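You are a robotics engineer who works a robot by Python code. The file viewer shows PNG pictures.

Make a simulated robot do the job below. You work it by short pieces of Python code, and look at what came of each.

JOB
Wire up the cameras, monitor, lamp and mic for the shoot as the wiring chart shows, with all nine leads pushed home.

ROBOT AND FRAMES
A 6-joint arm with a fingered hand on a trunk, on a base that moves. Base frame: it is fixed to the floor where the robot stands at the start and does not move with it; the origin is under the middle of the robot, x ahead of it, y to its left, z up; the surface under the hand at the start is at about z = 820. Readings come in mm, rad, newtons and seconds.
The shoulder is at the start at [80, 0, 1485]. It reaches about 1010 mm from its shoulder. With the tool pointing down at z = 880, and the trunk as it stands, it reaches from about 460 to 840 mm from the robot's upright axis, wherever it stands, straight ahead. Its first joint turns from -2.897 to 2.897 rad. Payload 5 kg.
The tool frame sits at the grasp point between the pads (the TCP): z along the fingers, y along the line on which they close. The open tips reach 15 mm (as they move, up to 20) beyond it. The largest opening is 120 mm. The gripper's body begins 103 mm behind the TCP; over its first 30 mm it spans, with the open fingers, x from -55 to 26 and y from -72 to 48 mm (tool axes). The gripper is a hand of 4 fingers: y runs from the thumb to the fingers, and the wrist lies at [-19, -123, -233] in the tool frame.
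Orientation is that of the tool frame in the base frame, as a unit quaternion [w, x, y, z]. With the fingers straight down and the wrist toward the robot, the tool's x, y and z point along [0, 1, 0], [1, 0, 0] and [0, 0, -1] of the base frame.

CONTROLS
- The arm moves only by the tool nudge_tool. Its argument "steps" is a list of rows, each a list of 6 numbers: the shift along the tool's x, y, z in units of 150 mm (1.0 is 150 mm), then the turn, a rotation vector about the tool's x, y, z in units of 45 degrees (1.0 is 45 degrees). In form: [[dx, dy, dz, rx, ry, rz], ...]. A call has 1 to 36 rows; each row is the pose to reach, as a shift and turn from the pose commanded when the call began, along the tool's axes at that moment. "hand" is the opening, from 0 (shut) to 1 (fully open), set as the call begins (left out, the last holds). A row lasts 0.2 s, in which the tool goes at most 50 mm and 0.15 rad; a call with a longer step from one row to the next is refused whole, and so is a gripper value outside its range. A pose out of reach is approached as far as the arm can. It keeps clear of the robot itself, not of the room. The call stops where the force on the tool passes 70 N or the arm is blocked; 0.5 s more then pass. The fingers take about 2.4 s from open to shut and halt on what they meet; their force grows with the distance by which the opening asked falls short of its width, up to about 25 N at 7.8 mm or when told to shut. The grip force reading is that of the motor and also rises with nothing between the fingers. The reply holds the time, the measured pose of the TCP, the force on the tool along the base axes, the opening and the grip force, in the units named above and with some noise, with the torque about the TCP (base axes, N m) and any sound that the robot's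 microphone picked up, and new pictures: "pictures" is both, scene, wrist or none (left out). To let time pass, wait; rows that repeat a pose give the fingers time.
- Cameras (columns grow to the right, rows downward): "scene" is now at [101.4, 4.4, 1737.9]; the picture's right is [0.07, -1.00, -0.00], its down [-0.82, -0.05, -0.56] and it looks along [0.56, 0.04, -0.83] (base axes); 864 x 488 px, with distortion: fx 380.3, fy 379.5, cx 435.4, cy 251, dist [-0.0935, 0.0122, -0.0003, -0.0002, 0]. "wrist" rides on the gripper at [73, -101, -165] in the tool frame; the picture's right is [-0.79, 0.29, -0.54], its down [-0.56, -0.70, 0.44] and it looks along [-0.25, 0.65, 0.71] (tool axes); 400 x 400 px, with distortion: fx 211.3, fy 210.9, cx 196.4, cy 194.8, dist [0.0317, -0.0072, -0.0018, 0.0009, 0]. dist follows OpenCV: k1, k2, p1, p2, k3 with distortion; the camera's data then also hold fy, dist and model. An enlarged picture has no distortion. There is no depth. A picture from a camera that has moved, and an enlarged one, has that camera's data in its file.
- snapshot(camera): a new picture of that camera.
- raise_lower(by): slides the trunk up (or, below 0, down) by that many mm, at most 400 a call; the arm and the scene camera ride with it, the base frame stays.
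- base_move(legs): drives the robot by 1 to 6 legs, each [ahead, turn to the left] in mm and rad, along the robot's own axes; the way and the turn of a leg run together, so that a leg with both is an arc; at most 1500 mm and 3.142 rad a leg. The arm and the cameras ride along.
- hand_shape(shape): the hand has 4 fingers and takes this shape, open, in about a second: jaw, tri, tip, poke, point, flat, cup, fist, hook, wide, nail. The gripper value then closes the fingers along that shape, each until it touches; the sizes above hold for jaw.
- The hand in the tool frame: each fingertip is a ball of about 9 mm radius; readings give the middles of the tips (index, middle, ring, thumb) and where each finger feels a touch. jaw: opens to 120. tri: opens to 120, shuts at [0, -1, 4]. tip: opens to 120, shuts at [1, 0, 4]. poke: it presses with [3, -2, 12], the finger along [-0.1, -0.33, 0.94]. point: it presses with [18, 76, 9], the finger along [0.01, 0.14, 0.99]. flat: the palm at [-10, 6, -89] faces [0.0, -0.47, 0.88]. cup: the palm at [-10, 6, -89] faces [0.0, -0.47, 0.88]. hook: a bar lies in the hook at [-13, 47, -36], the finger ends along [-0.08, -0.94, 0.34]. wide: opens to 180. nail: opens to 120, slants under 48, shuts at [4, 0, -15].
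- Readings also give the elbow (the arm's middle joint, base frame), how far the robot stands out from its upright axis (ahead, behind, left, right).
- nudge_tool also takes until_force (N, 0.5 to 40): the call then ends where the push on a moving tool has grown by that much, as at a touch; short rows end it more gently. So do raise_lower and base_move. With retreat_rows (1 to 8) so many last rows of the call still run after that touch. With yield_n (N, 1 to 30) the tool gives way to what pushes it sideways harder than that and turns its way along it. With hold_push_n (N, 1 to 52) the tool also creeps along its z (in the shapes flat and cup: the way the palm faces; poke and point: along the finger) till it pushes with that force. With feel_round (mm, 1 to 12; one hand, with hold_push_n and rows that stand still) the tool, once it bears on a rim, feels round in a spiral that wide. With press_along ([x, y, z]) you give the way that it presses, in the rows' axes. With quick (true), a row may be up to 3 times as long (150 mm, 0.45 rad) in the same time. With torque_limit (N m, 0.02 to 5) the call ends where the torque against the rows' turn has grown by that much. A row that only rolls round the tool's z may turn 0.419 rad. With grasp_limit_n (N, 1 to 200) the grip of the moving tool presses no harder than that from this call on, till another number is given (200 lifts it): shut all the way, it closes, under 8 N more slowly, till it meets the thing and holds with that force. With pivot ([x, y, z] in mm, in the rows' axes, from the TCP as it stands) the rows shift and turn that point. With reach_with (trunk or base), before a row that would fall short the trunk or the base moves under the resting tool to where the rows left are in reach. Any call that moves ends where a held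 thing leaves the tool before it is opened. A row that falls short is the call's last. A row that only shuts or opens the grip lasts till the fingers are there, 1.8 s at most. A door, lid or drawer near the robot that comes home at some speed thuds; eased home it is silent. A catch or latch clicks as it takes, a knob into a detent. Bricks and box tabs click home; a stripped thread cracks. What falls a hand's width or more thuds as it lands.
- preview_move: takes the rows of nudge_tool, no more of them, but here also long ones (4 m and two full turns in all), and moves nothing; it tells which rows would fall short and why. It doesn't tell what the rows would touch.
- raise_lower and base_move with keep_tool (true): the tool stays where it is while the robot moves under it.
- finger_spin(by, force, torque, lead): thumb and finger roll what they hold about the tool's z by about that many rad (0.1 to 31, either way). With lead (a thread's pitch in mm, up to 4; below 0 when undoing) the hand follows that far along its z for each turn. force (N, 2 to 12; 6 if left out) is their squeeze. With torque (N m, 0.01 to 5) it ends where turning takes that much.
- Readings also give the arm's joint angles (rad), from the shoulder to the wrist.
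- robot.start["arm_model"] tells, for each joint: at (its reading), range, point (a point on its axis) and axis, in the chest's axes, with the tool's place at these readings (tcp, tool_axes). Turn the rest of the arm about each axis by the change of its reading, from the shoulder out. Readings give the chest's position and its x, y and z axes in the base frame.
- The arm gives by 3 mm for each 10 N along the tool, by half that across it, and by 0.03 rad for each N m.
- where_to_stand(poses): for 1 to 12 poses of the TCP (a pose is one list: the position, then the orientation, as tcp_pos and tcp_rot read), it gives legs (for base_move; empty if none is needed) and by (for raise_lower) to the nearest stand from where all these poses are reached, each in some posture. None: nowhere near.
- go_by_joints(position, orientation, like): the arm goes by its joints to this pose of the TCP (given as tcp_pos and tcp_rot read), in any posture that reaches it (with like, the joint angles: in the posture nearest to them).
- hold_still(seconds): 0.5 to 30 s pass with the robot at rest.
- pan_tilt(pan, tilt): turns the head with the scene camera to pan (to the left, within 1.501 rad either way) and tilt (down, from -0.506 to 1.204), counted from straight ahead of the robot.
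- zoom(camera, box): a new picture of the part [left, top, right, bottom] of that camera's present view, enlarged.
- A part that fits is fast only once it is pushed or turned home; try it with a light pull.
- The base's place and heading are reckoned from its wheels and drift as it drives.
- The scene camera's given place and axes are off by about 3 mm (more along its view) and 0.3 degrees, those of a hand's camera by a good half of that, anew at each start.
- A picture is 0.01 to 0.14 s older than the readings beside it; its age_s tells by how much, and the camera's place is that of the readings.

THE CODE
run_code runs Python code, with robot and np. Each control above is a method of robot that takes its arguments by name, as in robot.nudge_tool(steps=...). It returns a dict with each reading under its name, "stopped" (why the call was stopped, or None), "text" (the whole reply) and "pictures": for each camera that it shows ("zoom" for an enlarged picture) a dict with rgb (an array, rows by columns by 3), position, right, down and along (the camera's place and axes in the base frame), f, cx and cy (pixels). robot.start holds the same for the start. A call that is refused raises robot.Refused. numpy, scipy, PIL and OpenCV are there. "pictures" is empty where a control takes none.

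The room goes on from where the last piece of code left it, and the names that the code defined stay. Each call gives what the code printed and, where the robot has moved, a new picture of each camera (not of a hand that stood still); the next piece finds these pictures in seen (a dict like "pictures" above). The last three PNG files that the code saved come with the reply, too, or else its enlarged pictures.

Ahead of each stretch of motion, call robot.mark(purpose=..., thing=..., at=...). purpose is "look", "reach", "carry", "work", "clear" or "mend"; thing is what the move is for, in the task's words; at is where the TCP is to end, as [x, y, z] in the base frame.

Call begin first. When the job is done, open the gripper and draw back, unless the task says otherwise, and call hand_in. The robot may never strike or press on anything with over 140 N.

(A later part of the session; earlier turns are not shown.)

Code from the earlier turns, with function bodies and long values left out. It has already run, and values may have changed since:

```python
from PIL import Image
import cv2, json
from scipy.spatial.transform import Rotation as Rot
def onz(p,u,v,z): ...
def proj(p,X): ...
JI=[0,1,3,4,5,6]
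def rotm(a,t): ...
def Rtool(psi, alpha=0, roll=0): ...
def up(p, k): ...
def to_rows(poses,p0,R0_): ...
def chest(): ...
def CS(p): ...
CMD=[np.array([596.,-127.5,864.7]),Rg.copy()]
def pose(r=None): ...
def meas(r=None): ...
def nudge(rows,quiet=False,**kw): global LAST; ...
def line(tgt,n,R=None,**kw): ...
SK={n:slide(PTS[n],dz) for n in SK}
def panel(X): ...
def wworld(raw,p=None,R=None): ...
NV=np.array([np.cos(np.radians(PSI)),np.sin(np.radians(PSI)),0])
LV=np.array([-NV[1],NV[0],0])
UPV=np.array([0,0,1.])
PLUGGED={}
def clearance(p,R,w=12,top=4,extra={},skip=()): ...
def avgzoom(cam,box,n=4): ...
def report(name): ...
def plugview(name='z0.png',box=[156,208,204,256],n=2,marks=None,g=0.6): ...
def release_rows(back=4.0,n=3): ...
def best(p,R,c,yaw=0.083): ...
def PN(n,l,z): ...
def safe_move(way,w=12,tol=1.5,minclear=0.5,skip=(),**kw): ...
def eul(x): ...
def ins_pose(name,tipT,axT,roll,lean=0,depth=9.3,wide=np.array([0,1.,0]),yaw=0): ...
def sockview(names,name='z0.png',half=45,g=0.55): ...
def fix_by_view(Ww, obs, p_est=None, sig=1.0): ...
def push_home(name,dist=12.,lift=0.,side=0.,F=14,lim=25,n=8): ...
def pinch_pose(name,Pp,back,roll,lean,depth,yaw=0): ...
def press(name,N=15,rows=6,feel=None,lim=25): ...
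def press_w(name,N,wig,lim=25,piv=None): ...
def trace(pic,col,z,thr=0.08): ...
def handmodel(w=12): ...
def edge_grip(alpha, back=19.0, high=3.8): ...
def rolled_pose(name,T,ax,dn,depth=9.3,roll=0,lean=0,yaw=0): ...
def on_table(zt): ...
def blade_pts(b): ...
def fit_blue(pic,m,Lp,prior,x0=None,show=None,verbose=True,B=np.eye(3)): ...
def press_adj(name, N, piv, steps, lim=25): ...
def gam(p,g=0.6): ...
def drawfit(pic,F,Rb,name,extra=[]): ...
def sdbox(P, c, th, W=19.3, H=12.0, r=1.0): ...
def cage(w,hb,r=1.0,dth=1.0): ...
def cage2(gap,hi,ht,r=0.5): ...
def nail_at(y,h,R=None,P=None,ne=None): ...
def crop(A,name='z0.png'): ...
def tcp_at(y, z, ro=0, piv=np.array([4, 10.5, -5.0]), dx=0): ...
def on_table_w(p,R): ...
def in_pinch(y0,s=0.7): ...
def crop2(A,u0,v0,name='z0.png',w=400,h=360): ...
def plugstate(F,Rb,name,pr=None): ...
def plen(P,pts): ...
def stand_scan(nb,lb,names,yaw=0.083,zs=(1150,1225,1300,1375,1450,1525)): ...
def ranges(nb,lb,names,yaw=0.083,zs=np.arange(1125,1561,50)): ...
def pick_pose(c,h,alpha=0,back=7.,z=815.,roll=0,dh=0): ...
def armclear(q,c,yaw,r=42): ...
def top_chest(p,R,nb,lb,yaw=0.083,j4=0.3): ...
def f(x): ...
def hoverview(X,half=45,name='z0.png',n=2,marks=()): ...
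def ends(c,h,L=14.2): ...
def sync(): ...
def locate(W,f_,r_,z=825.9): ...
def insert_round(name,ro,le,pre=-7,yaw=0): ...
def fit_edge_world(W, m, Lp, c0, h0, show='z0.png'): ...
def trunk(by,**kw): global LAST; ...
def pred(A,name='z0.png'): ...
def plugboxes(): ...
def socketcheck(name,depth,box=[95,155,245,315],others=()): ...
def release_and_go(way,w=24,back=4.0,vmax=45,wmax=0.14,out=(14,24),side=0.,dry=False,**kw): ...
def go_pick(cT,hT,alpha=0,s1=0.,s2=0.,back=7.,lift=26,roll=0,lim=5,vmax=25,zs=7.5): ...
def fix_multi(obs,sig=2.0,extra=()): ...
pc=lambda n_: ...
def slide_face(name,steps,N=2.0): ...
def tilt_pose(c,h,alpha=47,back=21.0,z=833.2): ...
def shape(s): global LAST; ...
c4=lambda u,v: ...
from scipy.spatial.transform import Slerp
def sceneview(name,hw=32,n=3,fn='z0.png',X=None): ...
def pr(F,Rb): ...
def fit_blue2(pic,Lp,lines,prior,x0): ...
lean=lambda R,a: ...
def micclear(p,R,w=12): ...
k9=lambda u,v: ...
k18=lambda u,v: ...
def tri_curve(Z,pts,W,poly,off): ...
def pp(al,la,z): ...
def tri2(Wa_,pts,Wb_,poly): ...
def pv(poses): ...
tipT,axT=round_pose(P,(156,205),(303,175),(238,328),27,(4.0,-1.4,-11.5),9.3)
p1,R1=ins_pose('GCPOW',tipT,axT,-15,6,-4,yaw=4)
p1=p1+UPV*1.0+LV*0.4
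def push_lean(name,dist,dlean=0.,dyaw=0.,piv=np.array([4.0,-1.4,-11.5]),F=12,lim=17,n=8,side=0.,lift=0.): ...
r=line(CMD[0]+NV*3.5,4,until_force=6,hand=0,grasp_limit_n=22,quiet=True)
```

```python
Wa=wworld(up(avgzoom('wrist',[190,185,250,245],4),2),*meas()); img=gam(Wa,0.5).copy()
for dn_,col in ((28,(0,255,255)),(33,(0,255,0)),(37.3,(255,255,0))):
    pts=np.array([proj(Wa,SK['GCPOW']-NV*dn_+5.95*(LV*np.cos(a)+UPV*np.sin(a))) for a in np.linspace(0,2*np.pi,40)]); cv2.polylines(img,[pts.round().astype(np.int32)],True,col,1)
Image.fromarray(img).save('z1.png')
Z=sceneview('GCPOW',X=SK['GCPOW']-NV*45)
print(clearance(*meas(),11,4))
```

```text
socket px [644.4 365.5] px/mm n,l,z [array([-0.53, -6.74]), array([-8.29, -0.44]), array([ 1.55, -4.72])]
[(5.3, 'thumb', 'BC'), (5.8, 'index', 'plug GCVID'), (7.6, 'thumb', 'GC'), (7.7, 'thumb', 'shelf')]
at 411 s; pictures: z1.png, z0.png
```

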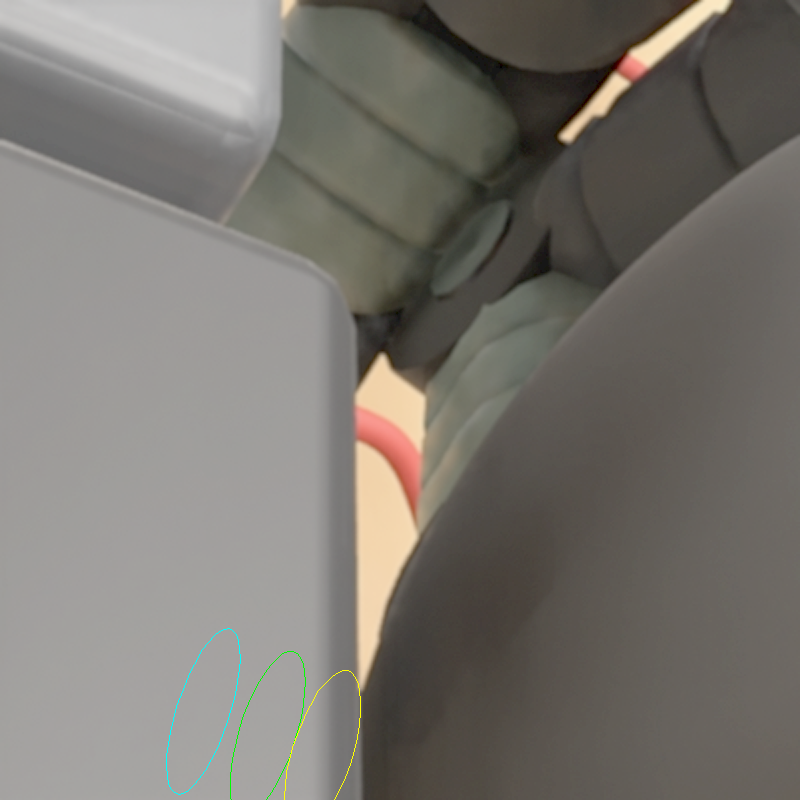

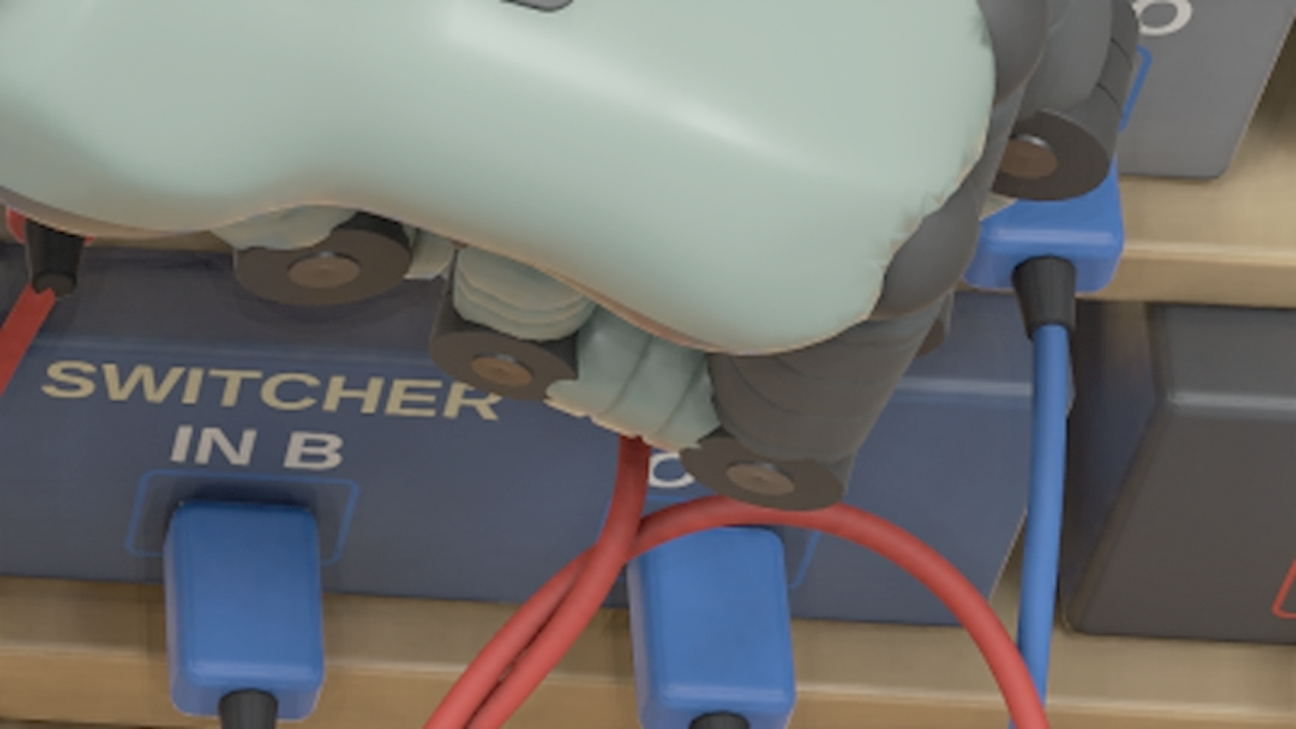

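```python
r=press_adj('GCPOW',16,np.array([3.0,-1.4,-11.5]),[(0.5,0.4,0,0,-0.3),(1.0,0.8,-0.3,0,-0.6),(1.5,1.2,-0.6,0,-1),(2.0,1.5,-0.8,0,-1.3),(2.3,1.7,-1,0,-1.5)],lim=18)
```

```text
['touch: [[3.8, 4.4, -11.0], -, -, [3.5, -7.4, -12.3]]', 'heard: snap'] T [0.02, -0.14, 0.06] w 1.7 ff 18.1 [6.0, 10.2, -14.0] [0.0, -12.8, -16.8]
   tip rel socket: meas [11.7  2.1  3.8] cmd [11.7  2.1  3.8] F panel [-14.2  -0.5   2. ]
at 412 s; pictures: scene, wrist
```

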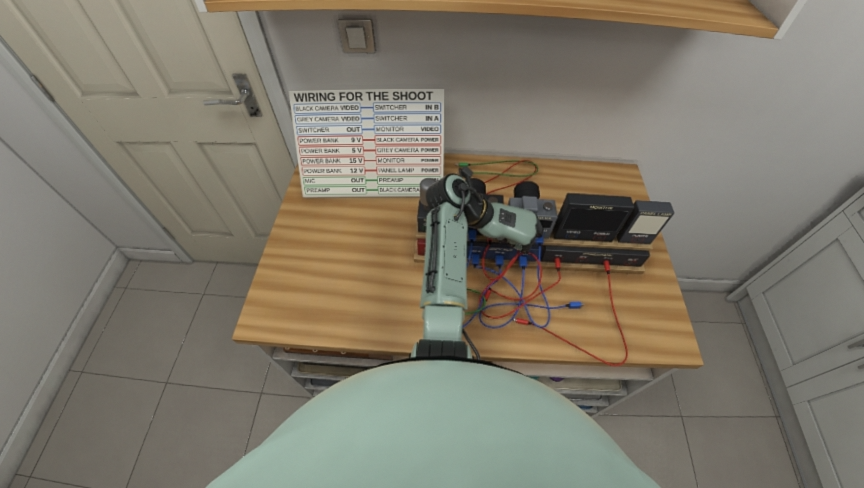

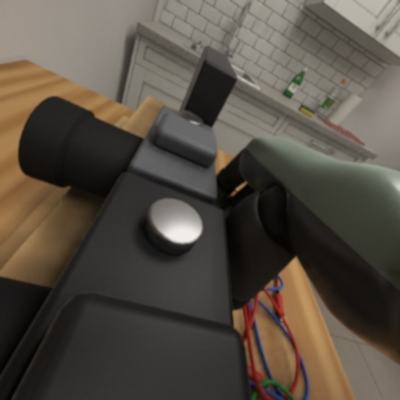

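```python
PLUGGED['GCPOW']='red'
Z5=CS(avgzoom('scene',[464,262,560,316],5)); Image.fromarray(cv2.resize(gam(Z5,0.8),None,fx=1.8,fy=1.8,interpolation=cv2.INTER_CUBIC)).save('z1.png')
W5=wworld(up(avgzoom('wrist',[215,295,320,400],4),2),*meas()); Image.fromarray(gam(W5,0.7)).save('z0.png')
```

```text
at 412 s; pictures: z1.png, z0.png
```

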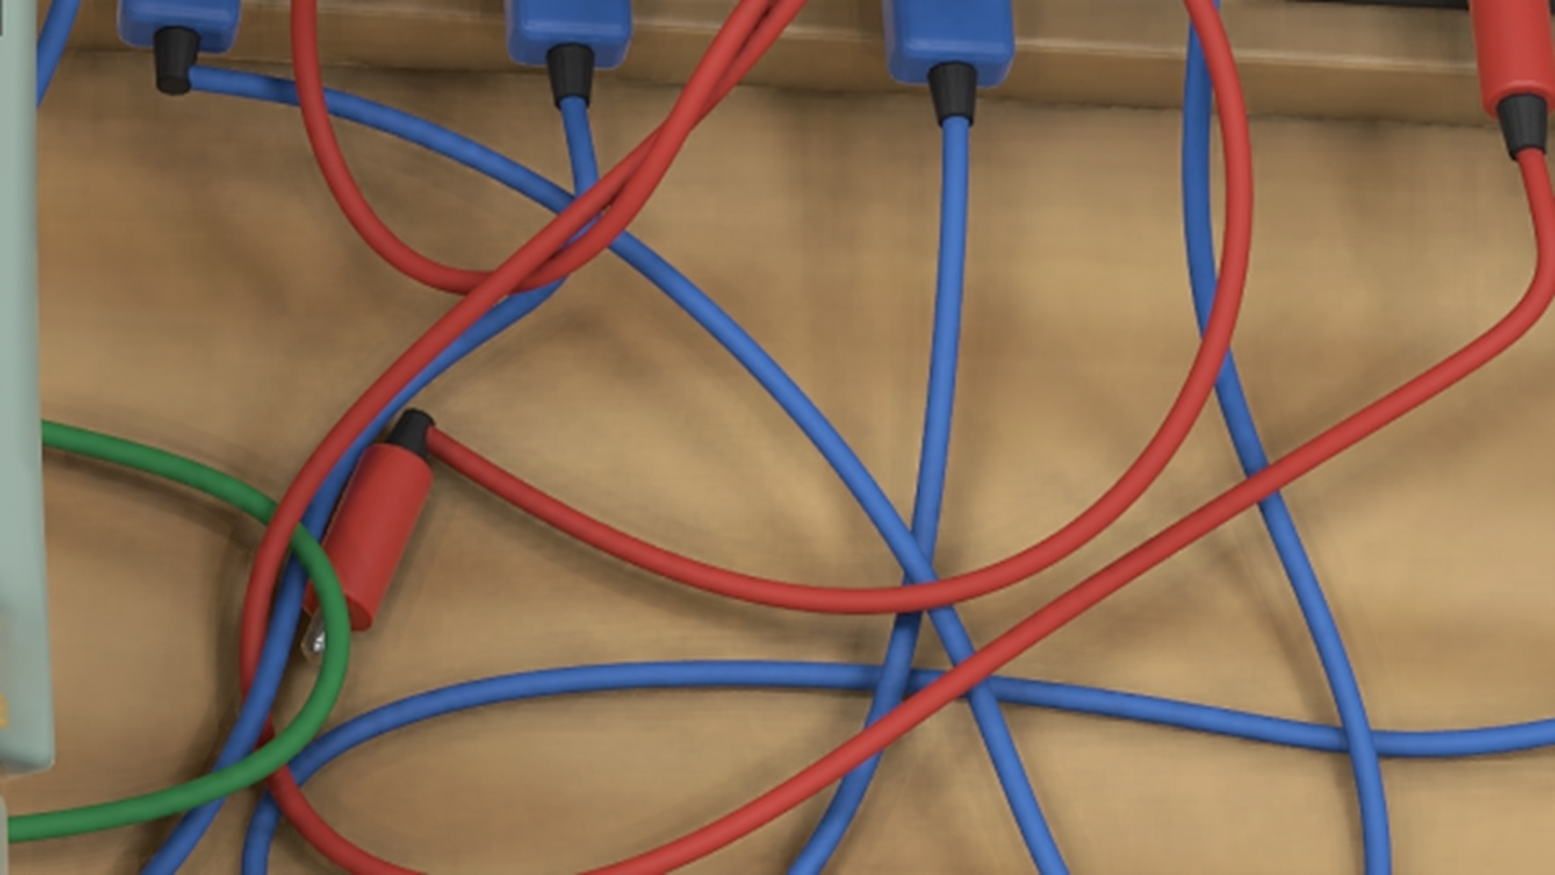

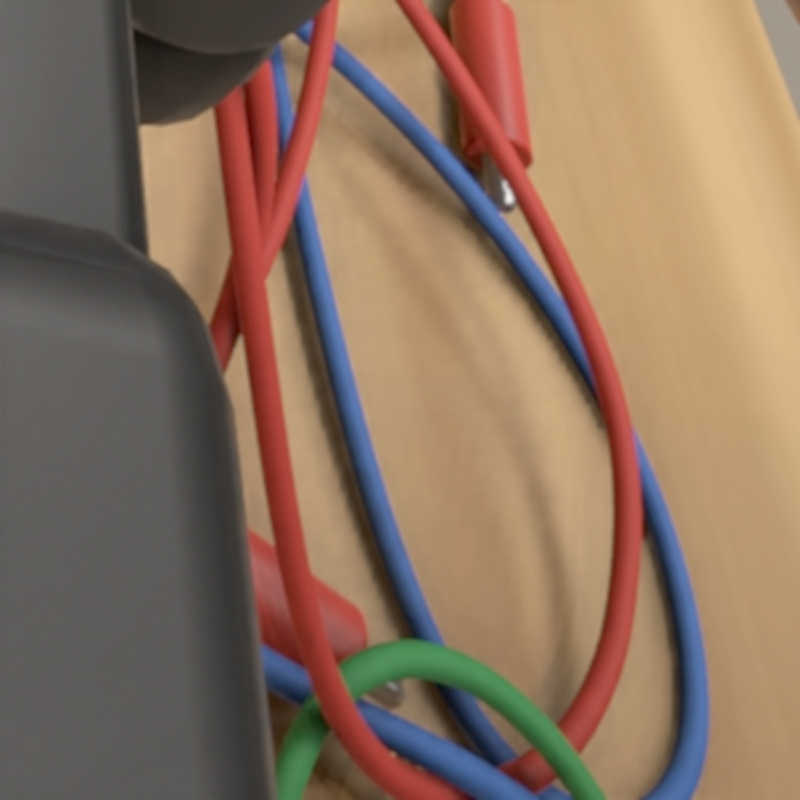

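```python
c1,h1=locate(Z5,k18(337,612),k18(402,457)); off=np.array([0.8,-1.2,0]); c1=c1+off
Rp=Rtool(h1,0); Fp=c1+Rp[:,0]*14
print('front in W5',proj(W5,Fp),'tip',proj(W5,Fp+Rp[:,0]*9.3))
def rep(nm,a,b):
    for dd,X in tri_curve2(Z5,a,W5,b,off): print(nm,round(dd,1),'along,lat,z',np.r_[(Rp.T@(X-Fp))[:2],X[2]].round(0),'panel',panel(X).round(0))
def tri_curve2(Z,pts,W,poly,off):
    poly=np.array(poly,float); out=[]
    for uv in pts:
        bestd=None
        for z in np.arange(820,925,0.5):
            X=onz(Z,*k18(*uv),z)+off; w=proj(W,X)
            A=poly[:-1];B=poly[1:];t=np.clip(((w-A)*(B-A)).sum(1)/((B-A)**2).sum(1),0,1); dd=np.linalg.norm(A+(B-A)*t[:,None]-w,axis=1).min()
            if bestd is None or dd<bestd[0]: bestd=(dd,X)
        out.append(bestd)
    return out
rep('green',[(230,490),(300,540),(335,620),(310,720),(230,780)],[(290,790),(310,720),(360,670),(420,655),(490,690),(550,750),(595,795)])
rep('SWB',[(350,450),(305,540),(280,630),(250,730)],[(265,670),(330,705),(420,740),(500,785)])
rep('r3',[(570,220),(480,300),(390,385),(300,490),(258,590),(248,680)],[(232,110),(250,290),(275,480),(305,620),(345,720),(400,780),(450,798)])
rep('V5',[(800,790),(900,725),(1000,655)],[(410,5),(470,100),(520,190),(570,290),(610,400),(630,520),(620,630),(580,730),(530,775)])
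rep('r12',[(520,485),(600,530),(700,572),(800,598),(900,600),(1000,575)],[(325,5),(312,90),(290,190),(262,260),(220,350)])
```

```text
[667.2 -48.8 825.9] [-98.9 -31.  825.9] hd 164.2 len 29.8
front in W5 [318.794 628.914] tip [375.673 669.599]
green 0.8 along,lat,z [ -7.  22. 836.] panel [-97. -10. 836.]
green 0.6 along,lat,z [  6.   7. 853.] panel [-114.  -18.  853.]
green 14.0 along,lat,z [  8.  -1. 837.] panel [-119.  -25.  837.]
green 0.3 along,lat,z [ 23.  -3. 833.] panel [-134.  -22.  833.]
green 35.8 along,lat,z [ 38.   4. 834.] panel [-145.  -10.  834.]
SWB 89.3 along,lat,z [-18.   7. 842.] panel [-92. -27. 842.]
SWB 4.9 along,lat,z [ -8.   9. 828.] panel [-101.  -22.  828.]
SWB 0.1 along,lat,z [  9.   7. 828.] panel [-117.  -18.  828.]
SWB 3.4 along,lat,z [ 27.   5. 830.] panel [-135.  -13.  830.]
r3 1.3 along,lat,z [-49. -13. 876.] panel [-70. -57. 876.]
r3 1.8 along,lat,z [-37.  -5. 865.] panel [-78. -45. 865.]
r3 0.6 along,lat,z [-24.   4. 854.] panel [-87. -32. 854.]
r3 0.0 along,lat,z [ -8.  11. 842.] panel [-100.  -20.  842.]
r3 0.1 along,lat,z [  6.  12. 832.] panel [-113.  -14.  832.]
r3 1.1 along,lat,z [ 16.   9. 824.] panel [-123.  -13.  824.]
V5 1.2 along,lat,z [ 10. -74. 844.] panel [-147.  -93.  844.]
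V5 0.4 along,lat,z [ -6. -84. 846.] panel [-136. -108.  846.]
V5 87.7 along,lat,z [-18. -94. 854.] panel [-128. -122.  854.]
r12 6.3 along,lat,z [-27. -19. 835.] panel [-93. -54. 835.]
r12 0.2 along,lat,z [-24. -33. 836.] panel [-101.  -66.  836.]
r12 0.8 along,lat,z [-22. -49. 838.] panel [-108.  -81.  838.]
r12 1.3 along,lat,z [-22. -64. 841.] panel [-113.  -96.  841.]
r12 15.6 along,lat,z [-26. -78. 846.] panel [-115. -110.  846.]
r12 111.3 along,lat,z [-33. -91. 851.] panel [-113. -124.  851.]
at 412 s; pictures: none, as the robot has not moved
```

```python
CP=np.array([3.5,-1.2,-13.5])
def cpose(n,l,z,h,al=0): R=Rtool(h,al); return PN(n,l,z)-R@CP,R
pk,Rk=cpose(-104,-73,837,66); ph=pk+UPV*52-NV*10
p0,R0_=pose(); sl=Slerp([0,1],Rot.from_matrix([R0_,Rk]))
way=[(PN(-45,-92,955),lean(sl(0.12).as_matrix(),6)),(PN(-112,-75,935),sl(0.8).as_matrix()),(ph,Rk)]
release_and_go(way,w=19,back=8,side=1.0,dry=True,out=(10,26))
print([clearance(p+LV*1,R,19,3,skip=['plug GCPOW','relief GCPOW']) for p,R in release_rows(8)][-1])
seq=[(pk,Rk),cpose(-125,-100,862,70),cpose(-165,-70,925,90),cpose(-208,20,915,112),cpose(-200,5,880,113),cpose(-186,-26,840,115)]
for p,R in seq+[pick_pose(PN(-210,40,826),115),(pick_pose(PN(-210,40,826),115)[0]+UPV*48,Rtool(115,0))]:
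    q,e=best(p,R,chest()[0]); print(round(e,1),q[JI].round(2))
pv(way+seq)
```

```text
rows 16 ik err 0.0 qmin [-0.03 -0.02  1.42 -0.92 -1.76  0.19] qmax [ 0.3   0.4   2.13 -0.13 -1.36  1.61] clear [(23.0, 'thumb', 'relief BCPOW'), (47.0, 'thumb', 'relief BCPOW')]
[(3.5, 'thumb', 'plug BCPOW'), (6.6, 'index', 'plug GCVID'), (7.4, 'thumb', 'relief BCPOW')]
0.0 [ 0.29 -0.03  1.86 -0.14 -1.2   0.22]
0.0 [ 0.4  -0.04  1.95 -0.02 -1.26  0.03]
0.0 [ 0.49 -0.07  2.18  0.24 -1.5  -0.35]
0.0 [ 0.4  -0.2   2.26  0.4  -1.55 -0.6 ]
0.0 [ 0.44 -0.19  2.15  0.43 -1.47 -0.69]
0.0 [ 0.52 -0.14  1.98  0.48 -1.41 -0.84]
0.0 [ 0.37 -0.25  2.05  0.42 -1.31 -0.73]
0.0 [ 0.37 -0.23  2.17  0.41 -1.44 -0.67]
every row is in reach
fingertips at the last pose, as now bent (base frame): [[595.0, -44.0, 842.0], [591.0, -65.0, 897.0], [598.0, -86.0, 906.0], [577.0, -59.0, 845.0]]
at 412 s; pictures: scene, wrist
```

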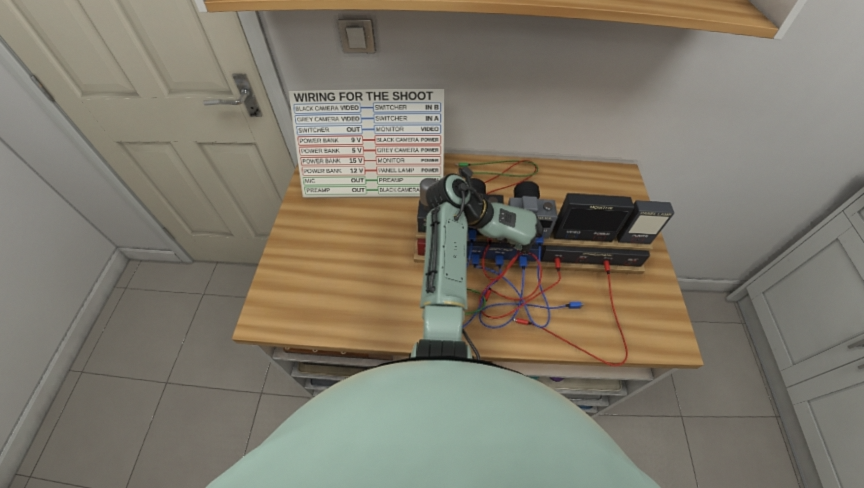

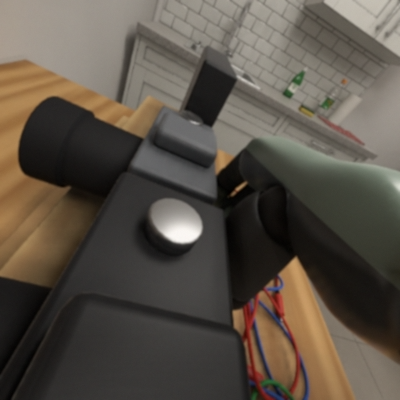

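```python
ph=pk+UPV*52-NV*16
way=[(PN(-50,-92,957),lean(sl(0.12).as_matrix(),6)),(PN(-118,-75,935),sl(0.8).as_matrix()),(ph,Rk)]
robot.mark(purpose='reach',thing='cord of the 9 V lead, to draw its plug out of the tangle',at=[float(v) for v in pk])
r=release_and_go(way,w=19,back=10,side=0.,out=(10,26))
W2=hoverview(PN(-100,-62,835),half=70,name='z1.png')
Z5=CS(avgzoom('scene',[464,225,592,297],4)); Image.fromarray(cv2.resize(gam(Z5,0.8),None,fx=1.8,fy=1.8,interpolation=cv2.INTER_CUBIC)).save('z0.png')
```

```text
rows 16 ik err 0.0 qmin [-0.03 -0.04  1.43 -0.92 -1.76  0.19] qmax [ 0.3   0.4   2.14 -0.12 -1.36  1.61] clear [(25.3, 'thumb', 'relief BCPOW'), (51.8, 'thumb', 'relief BCPOW')]
t 415.7 p [656.3 -96.7 877.3] F [0.5, -0.5, 0.6] T [-0.03, -0.02, -0.01] w 20.3 ff 0.0 stop None
   tips [3.6, 19.4, -14.2] [3.3, -20.0, -17.7] q [0.297, -0.028, 0.0, 2.021, -0.122, -1.358, 0.187]
   > joints allow a turn about the tool's z of: [1.396, -1.745]
   cmd [649.428 -96.133 875.5  ] fk [656.378 -96.203 875.809] dR [-0.     0.     0.331]
sync preview [655.8 -95.8 875.9] meas [656.3 -96.5 876.6] dR [-0.04  0.04  0.06]
at 416 s; pictures: scene, wrist, z1.png, z0.png
```

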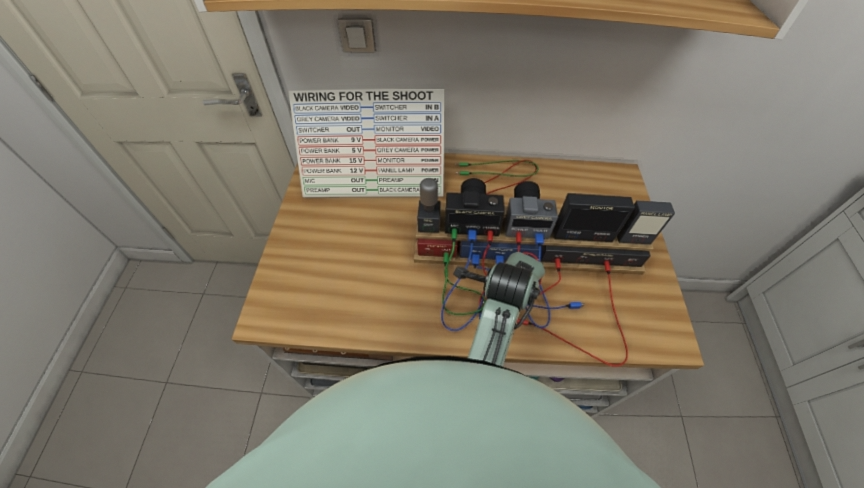

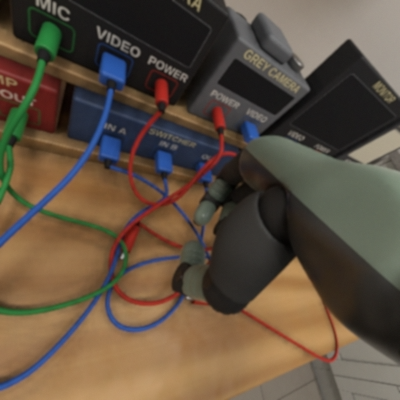

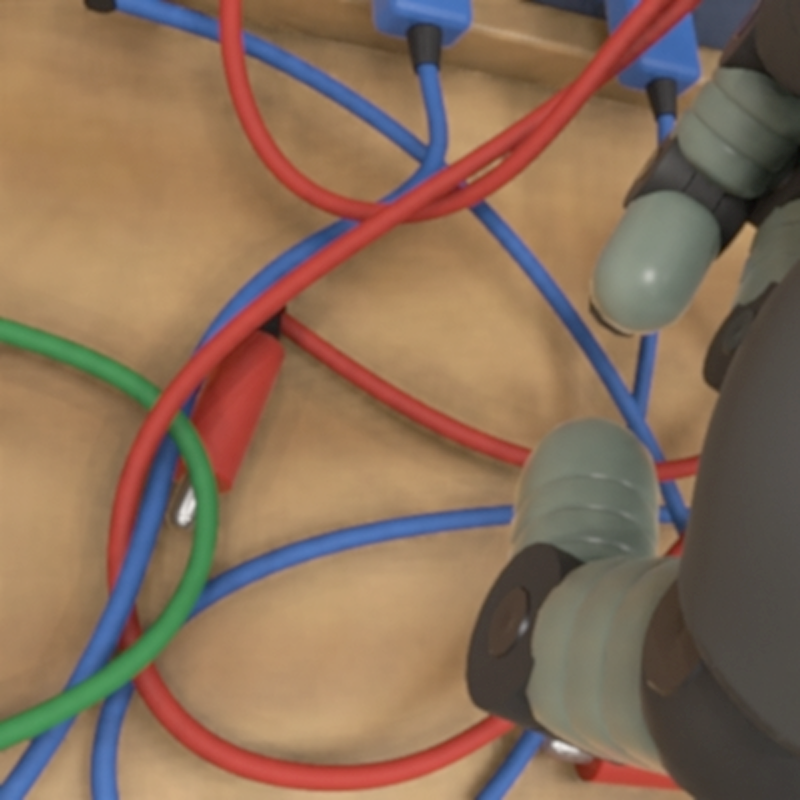

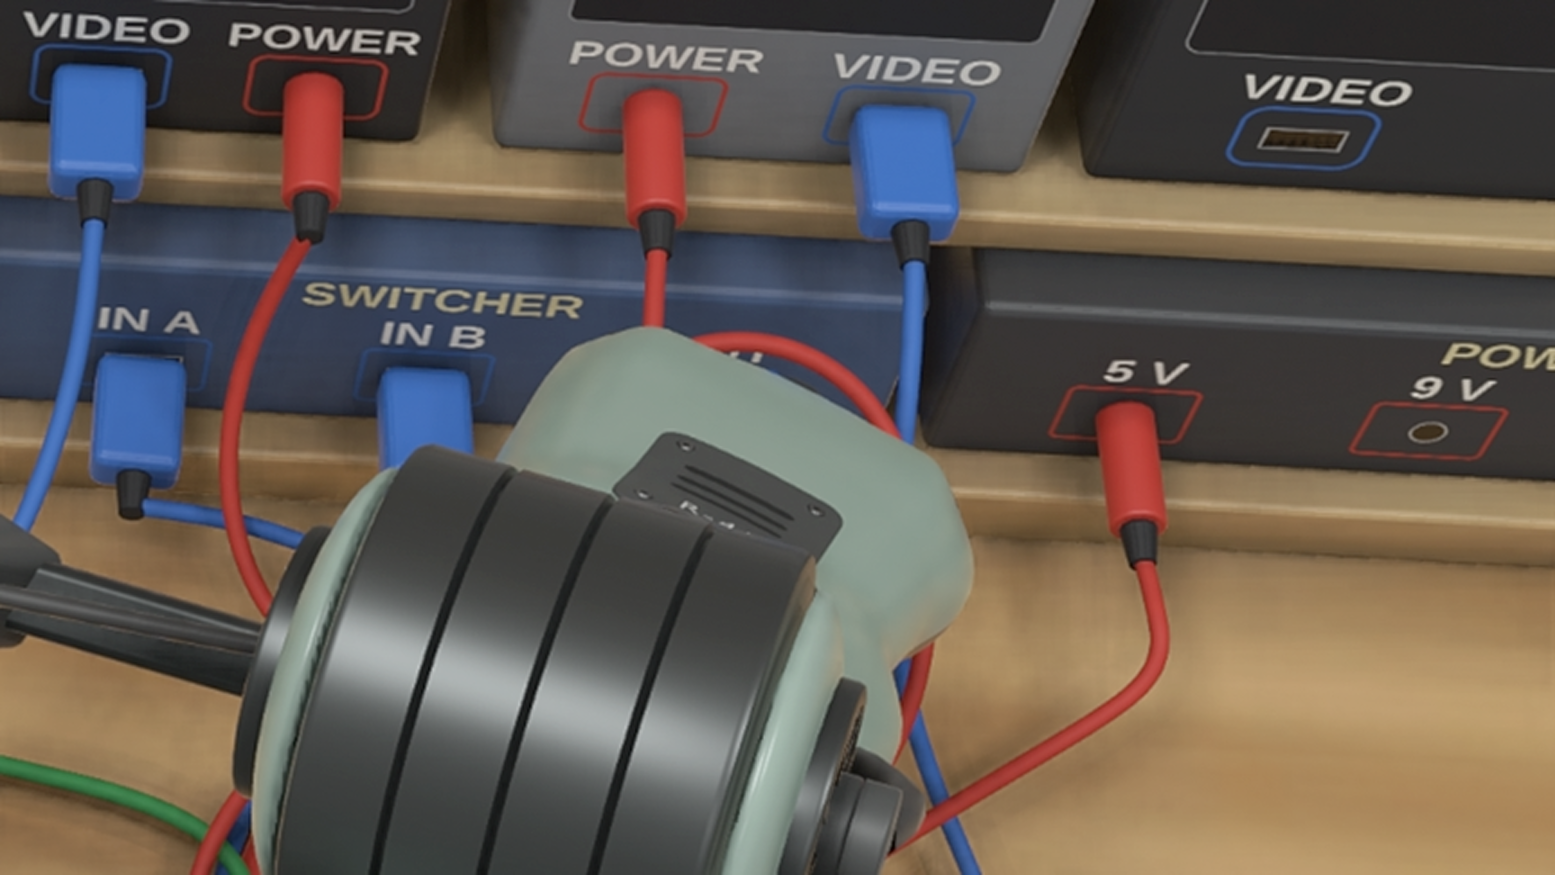

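```python
def tri3(Wa_,pts,Wb_,poly,z0=820,z1=900):
    poly=np.array(poly,float); out=[]
    for uv in pts:
        b=None
        for z in np.arange(z0,z1,0.25):
            X=onz(Wa_,*uv,z); w=proj(Wb_,X); A=poly[:-1];B=poly[1:];t=np.clip(((w-A)*(B-A)).sum(1)/((B-A)**2).sum(1),0,1); dd=np.linalg.norm(A+(B-A)*t[:,None]-w,axis=1).min()
            if b is None or dd<b[0]: b=(dd,X)
        out.append(b)
    return out
for dd,X in tri3(W2,[(330,355),(380,390),(430,420),(480,445),(525,459),(675,469)],W5,[(325,5),(312,90),(290,190),(262,260),(220,350),(190,410)]): print(round(dd,1),panel(X).round(1))
for dd,X in tri3(W2,[(300,555),(400,527),(500,516)],W5,[(280,60),(305,210),(340,380),(385,540),(430,640),(470,720)]): print('blueC',round(dd,1),panel(X).round(1))
for h in (100,130,150,175,200):
    p,R=pick_pose(PN(-170,-280,826),h); print(h,[(round(e,1),q[JI].round(2)) for q,e in (best(p+UPV*dz,R,chest()[0]) for dz in (0,50,100))])
Z6=CS(avgzoom('scene',[420,250,660,375],3)); Image.fromarray(cv2.resize(gam(Z6,0.8),None,fx=1.8,fy=1.8,interpolation=cv2.INTER_CUBIC)).save('z0.png')
for nl in [(-170,-280),(-200,-280),(-140,-280),(-220,-20),(-255,-20),(-200,120)]: print(nl,(proj(Z6,PN(*nl,822))*1.8).round(0))
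```

```text
0.7 [-90.3 -49.6 832. ]
0.6 [-97.1 -59.1 833. ]
0.4 [-103.1  -68.7  834.5]
0.3 [-108.2  -78.3  836.2]
0.3 [-111.3  -86.9  838.2]
53.4 [-116.1 -113.5  851.2]
blueC 0.1 [-125.9  -46.4  823.5]
blueC 0.3 [-121.4  -65.6  825.2]
blueC 0.4 [-119.5  -87.1  826. ]
100 [(np.float64(0.0), array([ 0.95,  0.25,  1.49,  0.55, -1.41, -1.03])), (np.float64(0.0), array([ 0.95,  0.27,  1.62,  0.55, -1.53, -0.96])), (np.float64(0.0), array([ 0.95,  0.3 ,  1.72,  0.55, -1.64, -0.89]))]
130 [(np.float64(0.0), array([ 0.95,  0.42,  1.23,  0.65, -1.63, -1.51])), (np.float64(0.0), array([ 0.95,  0.43,  1.37,  0.66, -1.75, -1.43])), (np.float64(0.0), array([ 0.95,  0.45,  1.48,  0.68, -1.85, -1.34]))]
150 [(np.float64(0.0), array([ 0.92,  0.55,  1.03,  0.62, -1.76, -1.82])), (np.float64(0.0), array([ 0.92,  0.54,  1.18,  0.65, -1.88, -1.73])), (np.float64(0.0), array([ 0.92,  0.56,  1.3 ,  0.68, -1.99, -1.64]))]
175 [(np.float64(0.0), array([ 0.86,  0.7 ,  0.75,  0.51, -1.86, -2.21])), (np.float64(0.8), array([ 0.86,  0.67,  0.95,  0.54, -2.01, -2.12])), (np.float64(33.3), array([ 0.86,  0.76,  0.86,  0.57, -2.01, -2.08]))]
200 [(np.float64(0.0), array([ 0.78,  0.84,  0.47,  0.32, -1.88, -2.61])), (np.float64(12.0), array([ 0.78,  0.87,  0.55,  0.34, -2.01, -2.56])), (np.float64(30.1), array([ 0.78,  1.05,  0.29,  0.33, -2.01, -2.58]))]
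(-170, -280) [1077.  524.]
(-200, -280) [1091.  600.]
(-140, -280) [1064.  451.]
(-220, -20) [393. 608.]
(-255, -20) [394. 701.]
(-200, 120) [ 22. 535.]
at 416 s; pictures: z0.png
```

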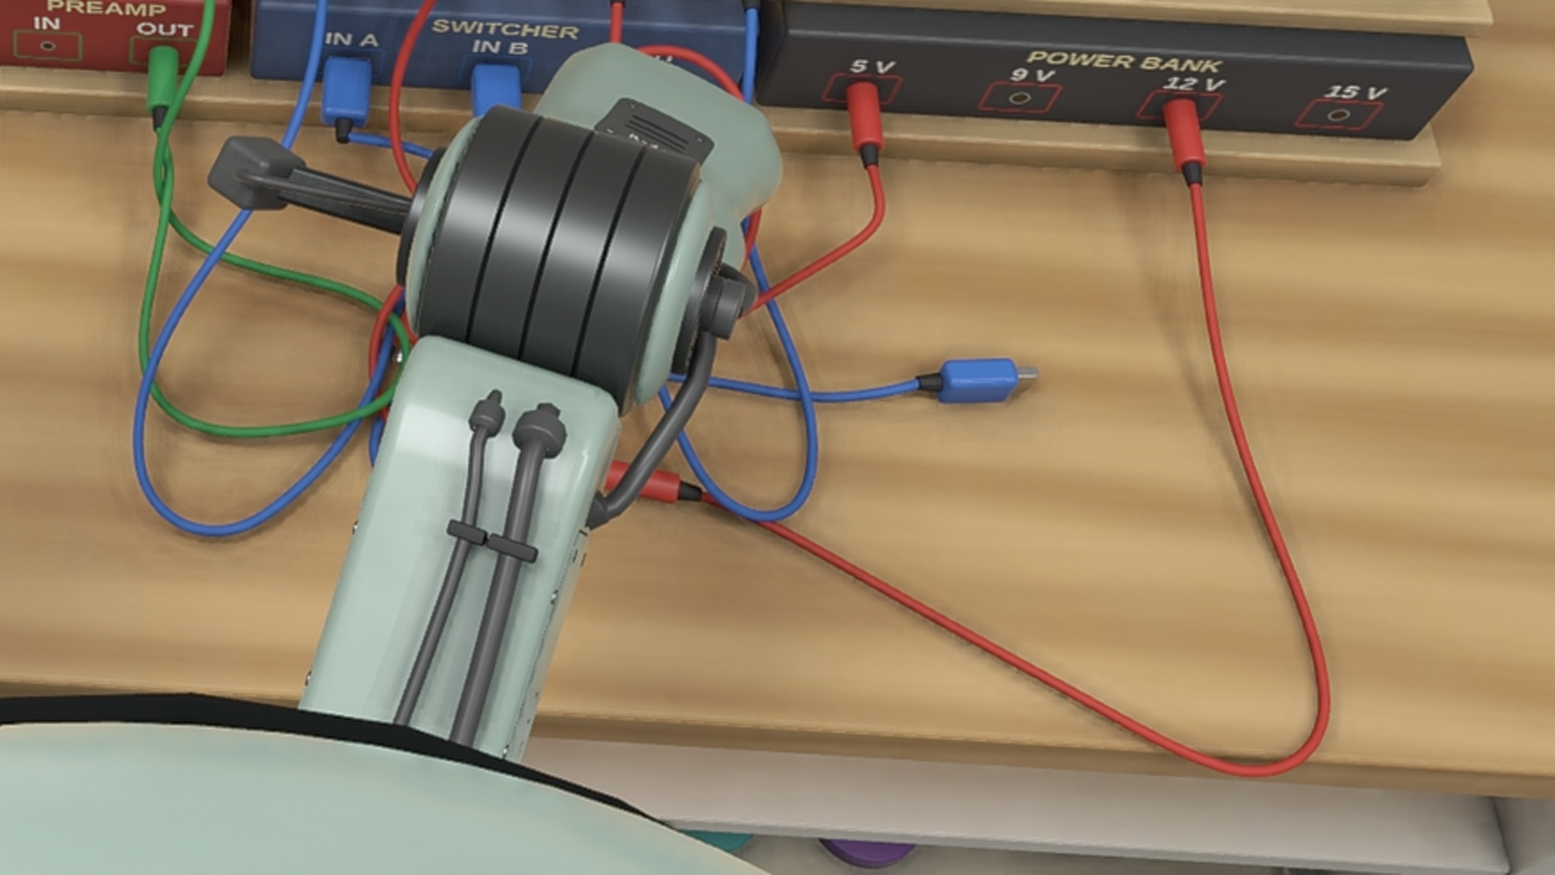

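```python
pk,Rk=cpose(-105,-72,835,66); p0,R0_=pose()
poses=[(pk+UPV*40-NV*7,Rk),(pk+UPV*27-NV*3,Rk),(pk+UPV*16,Rk),(pk+UPV*8,Rk),(pk+UPV*2.5,Rk),(pk,Rk)]
r=nudge(to_rows(poses,p0,R0_),hand=13/120,quiet=True); print(r['stopped'],r['contact_force'],r.get('touch'),r['width'],r['fingertips'][0],r['fingertips'][3])
P=plugview('z1.png',box=[140,190,230,280],marks=[CP])
```

```text
None [-0.6, -0.6, 0.3] None 14.1 [5.0, 15.9, -15.8] [3.3, -17.5, -16.3]
at 417 s; pictures: scene, wrist, z1.png
```

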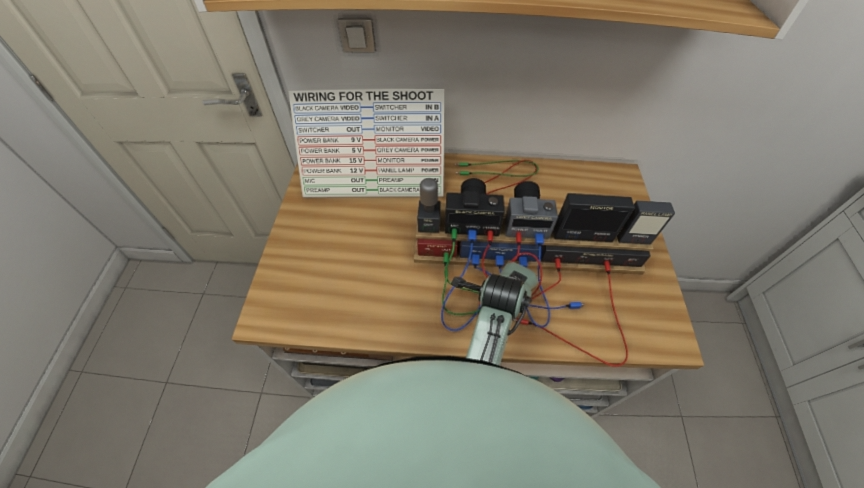

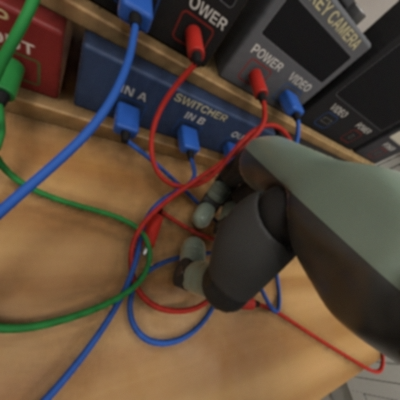

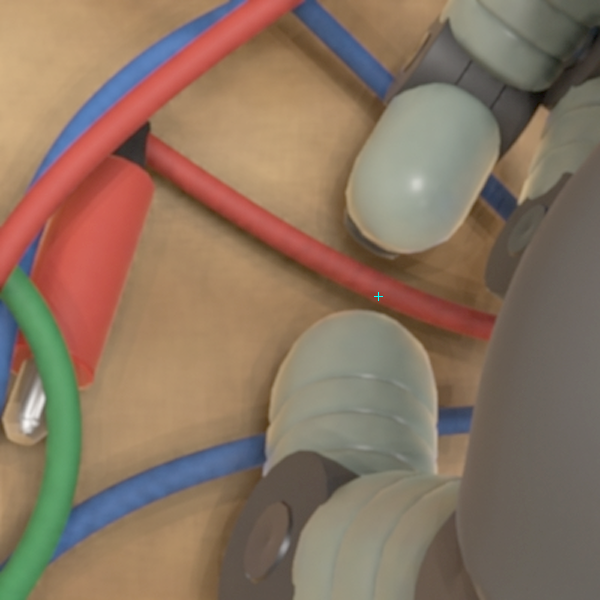

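```python
r=nudge([[0,0,0,0,0,0]],hand=0,grasp_limit_n=7,quiet=True); print('shut: w',r['width'],'ff',r['finger_force'],'touch',r.get('touch'),r['fingertips'][0],r['fingertips'][3])
P=plugview('z1.png',box=[140,190,230,280],marks=[CP])
```

```text
shut: w 0.0 ff 6.7 touch None [5.6, 6.4, -12.9] [2.4, -10.2, -15.9]
at 419 s; pictures: scene, wrist, z1.png
```

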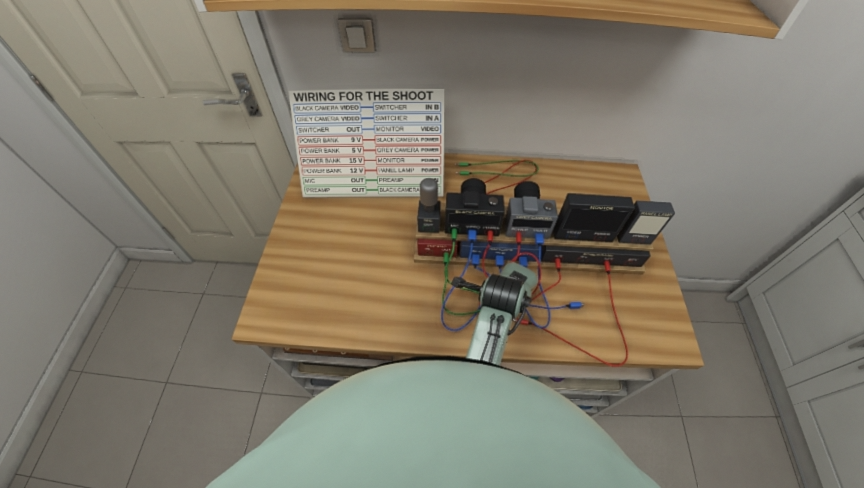

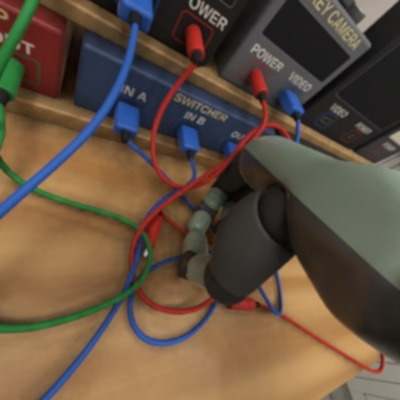

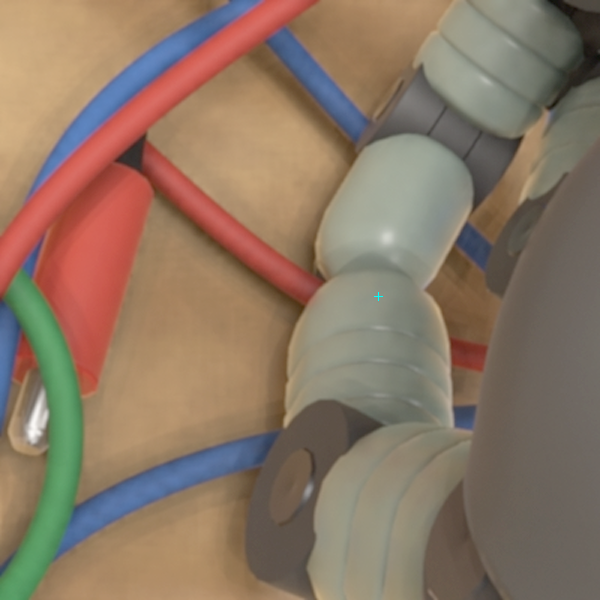

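```python
robot.mark(purpose='mend',thing='draw the 9 V lead\'s plug out of the tangle by its cord',at=[float(v) for v in cpose(-118,-92,857,68)[0]])
p,R=cpose(-116,-88,853,68)
r=line(p,4,R=R,quiet=True); print(r['stopped'],r['contact_force'],r.get('touch'),r['width'])
P=plugview('z1.png',box=[120,180,230,290],marks=[CP])
```

```text
None [-0.5, 0.1, 0.0] None 0.0
at 420 s; pictures: scene, wrist, z1.png
```

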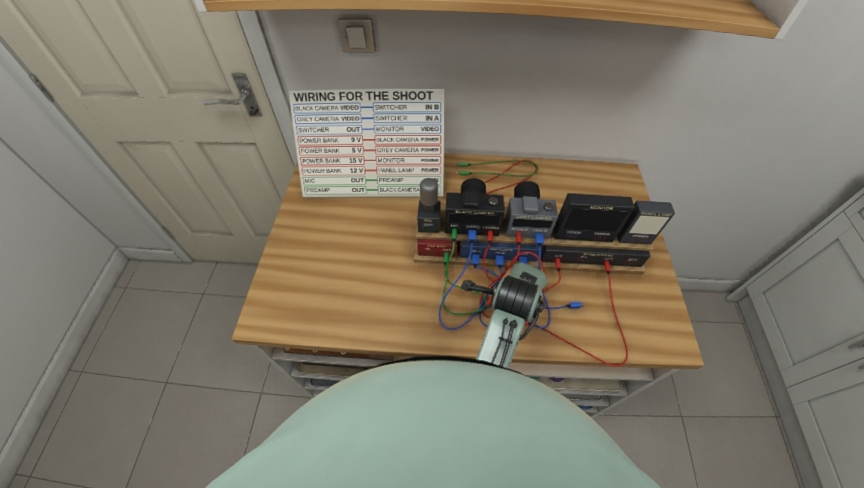

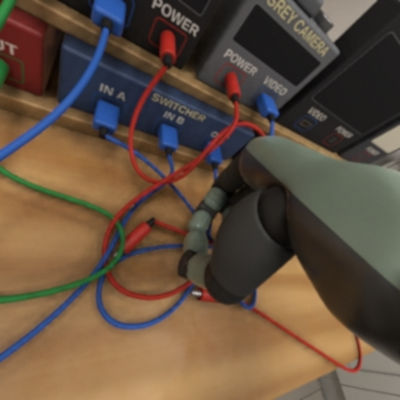

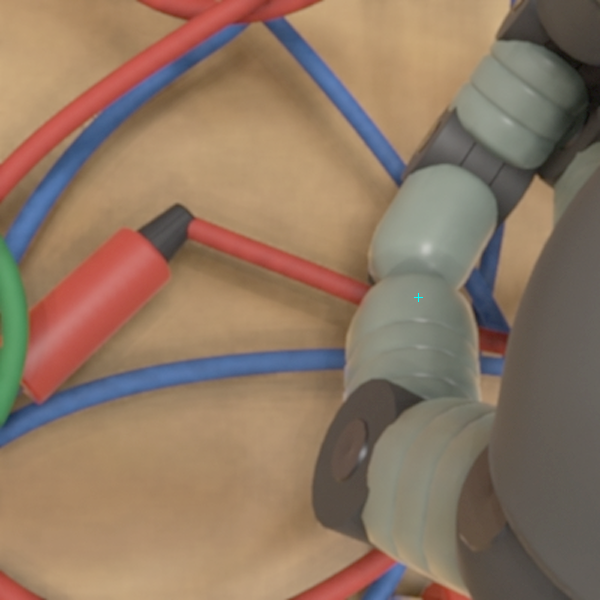

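```python
way=[cpose(-124,-102,885,72),cpose(-132,-135,932,88),cpose(-160,-205,935,122),cpose(-180,-245,915,145)]
robot.mark(purpose='carry',thing='plug of the 9 V lead, by its cord, to a free spot',at=[float(v) for v in cpose(-122,-290,842,150)[0]])
r=safe_move(way,vmax=24,wmax=0.12,quiet=True); print(r['stopped'],r['contact_force'],r.get('touch'),r['width'])
P=plugview('z1.png',box=[120,170,250,300],marks=[CP])
```

```text
ik err 0.0 q end [ 0.91  0.42  1.49  0.69 -1.97 -1.52] clear (37.2, 'index', 'table')
None [-0.5, 0.3, -0.4] None 0.0
at 423 s; pictures: scene, wrist, z1.png
```

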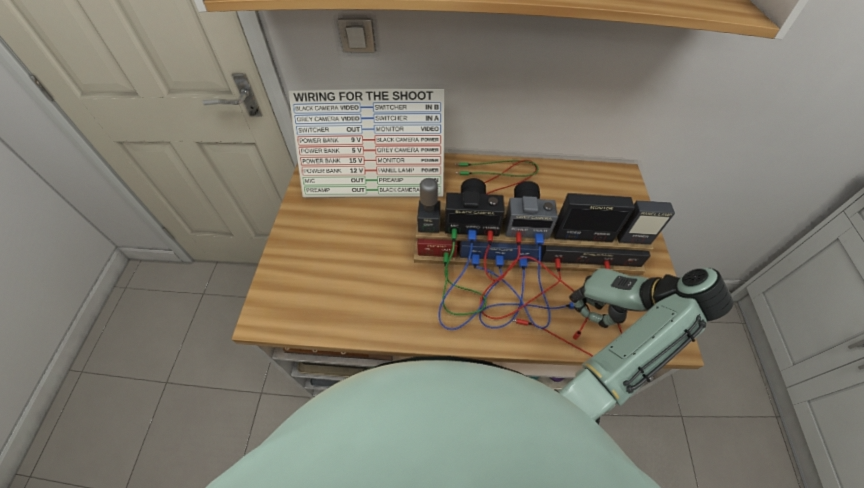

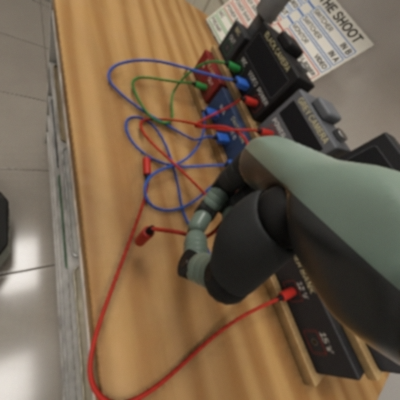

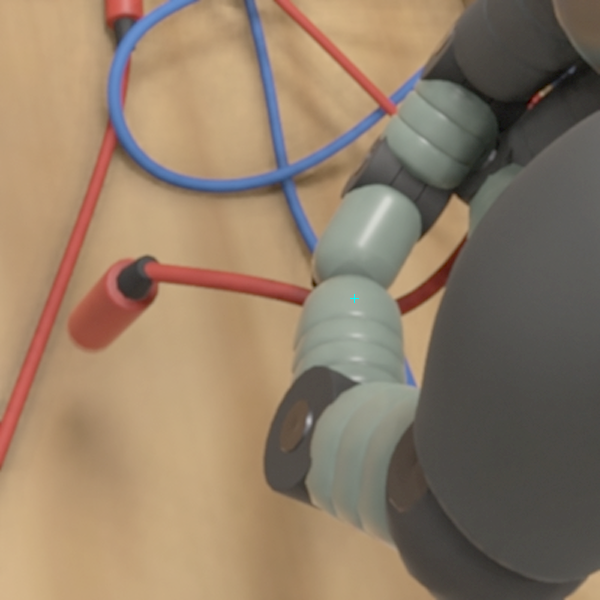

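```python
Z6=CS(avgzoom('scene',[500,260,660,350],3)); Image.fromarray(cv2.resize(gam(Z6,0.8),None,fx=1.8,fy=1.8,interpolation=cv2.INTER_CUBIC)).save('z0.png')
W6=wworld(up(avgzoom('wrist',[120,170,250,300],2),1.5))
for z in (870,880,890,900): 
    X=onz(W6,143,270,z); print(z,panel(X).round(0),(proj(Z6,X)*1.8).round(0))
```

```text
870 [-201. -221.  870.] [700. 669.]
880 [-206. -224.  880.] [728. 673.]
890 [-211. -227.  890.] [757. 676.]
900 [-216. -230.  900.] [787. 680.]
at 425 s; pictures: z0.png
```

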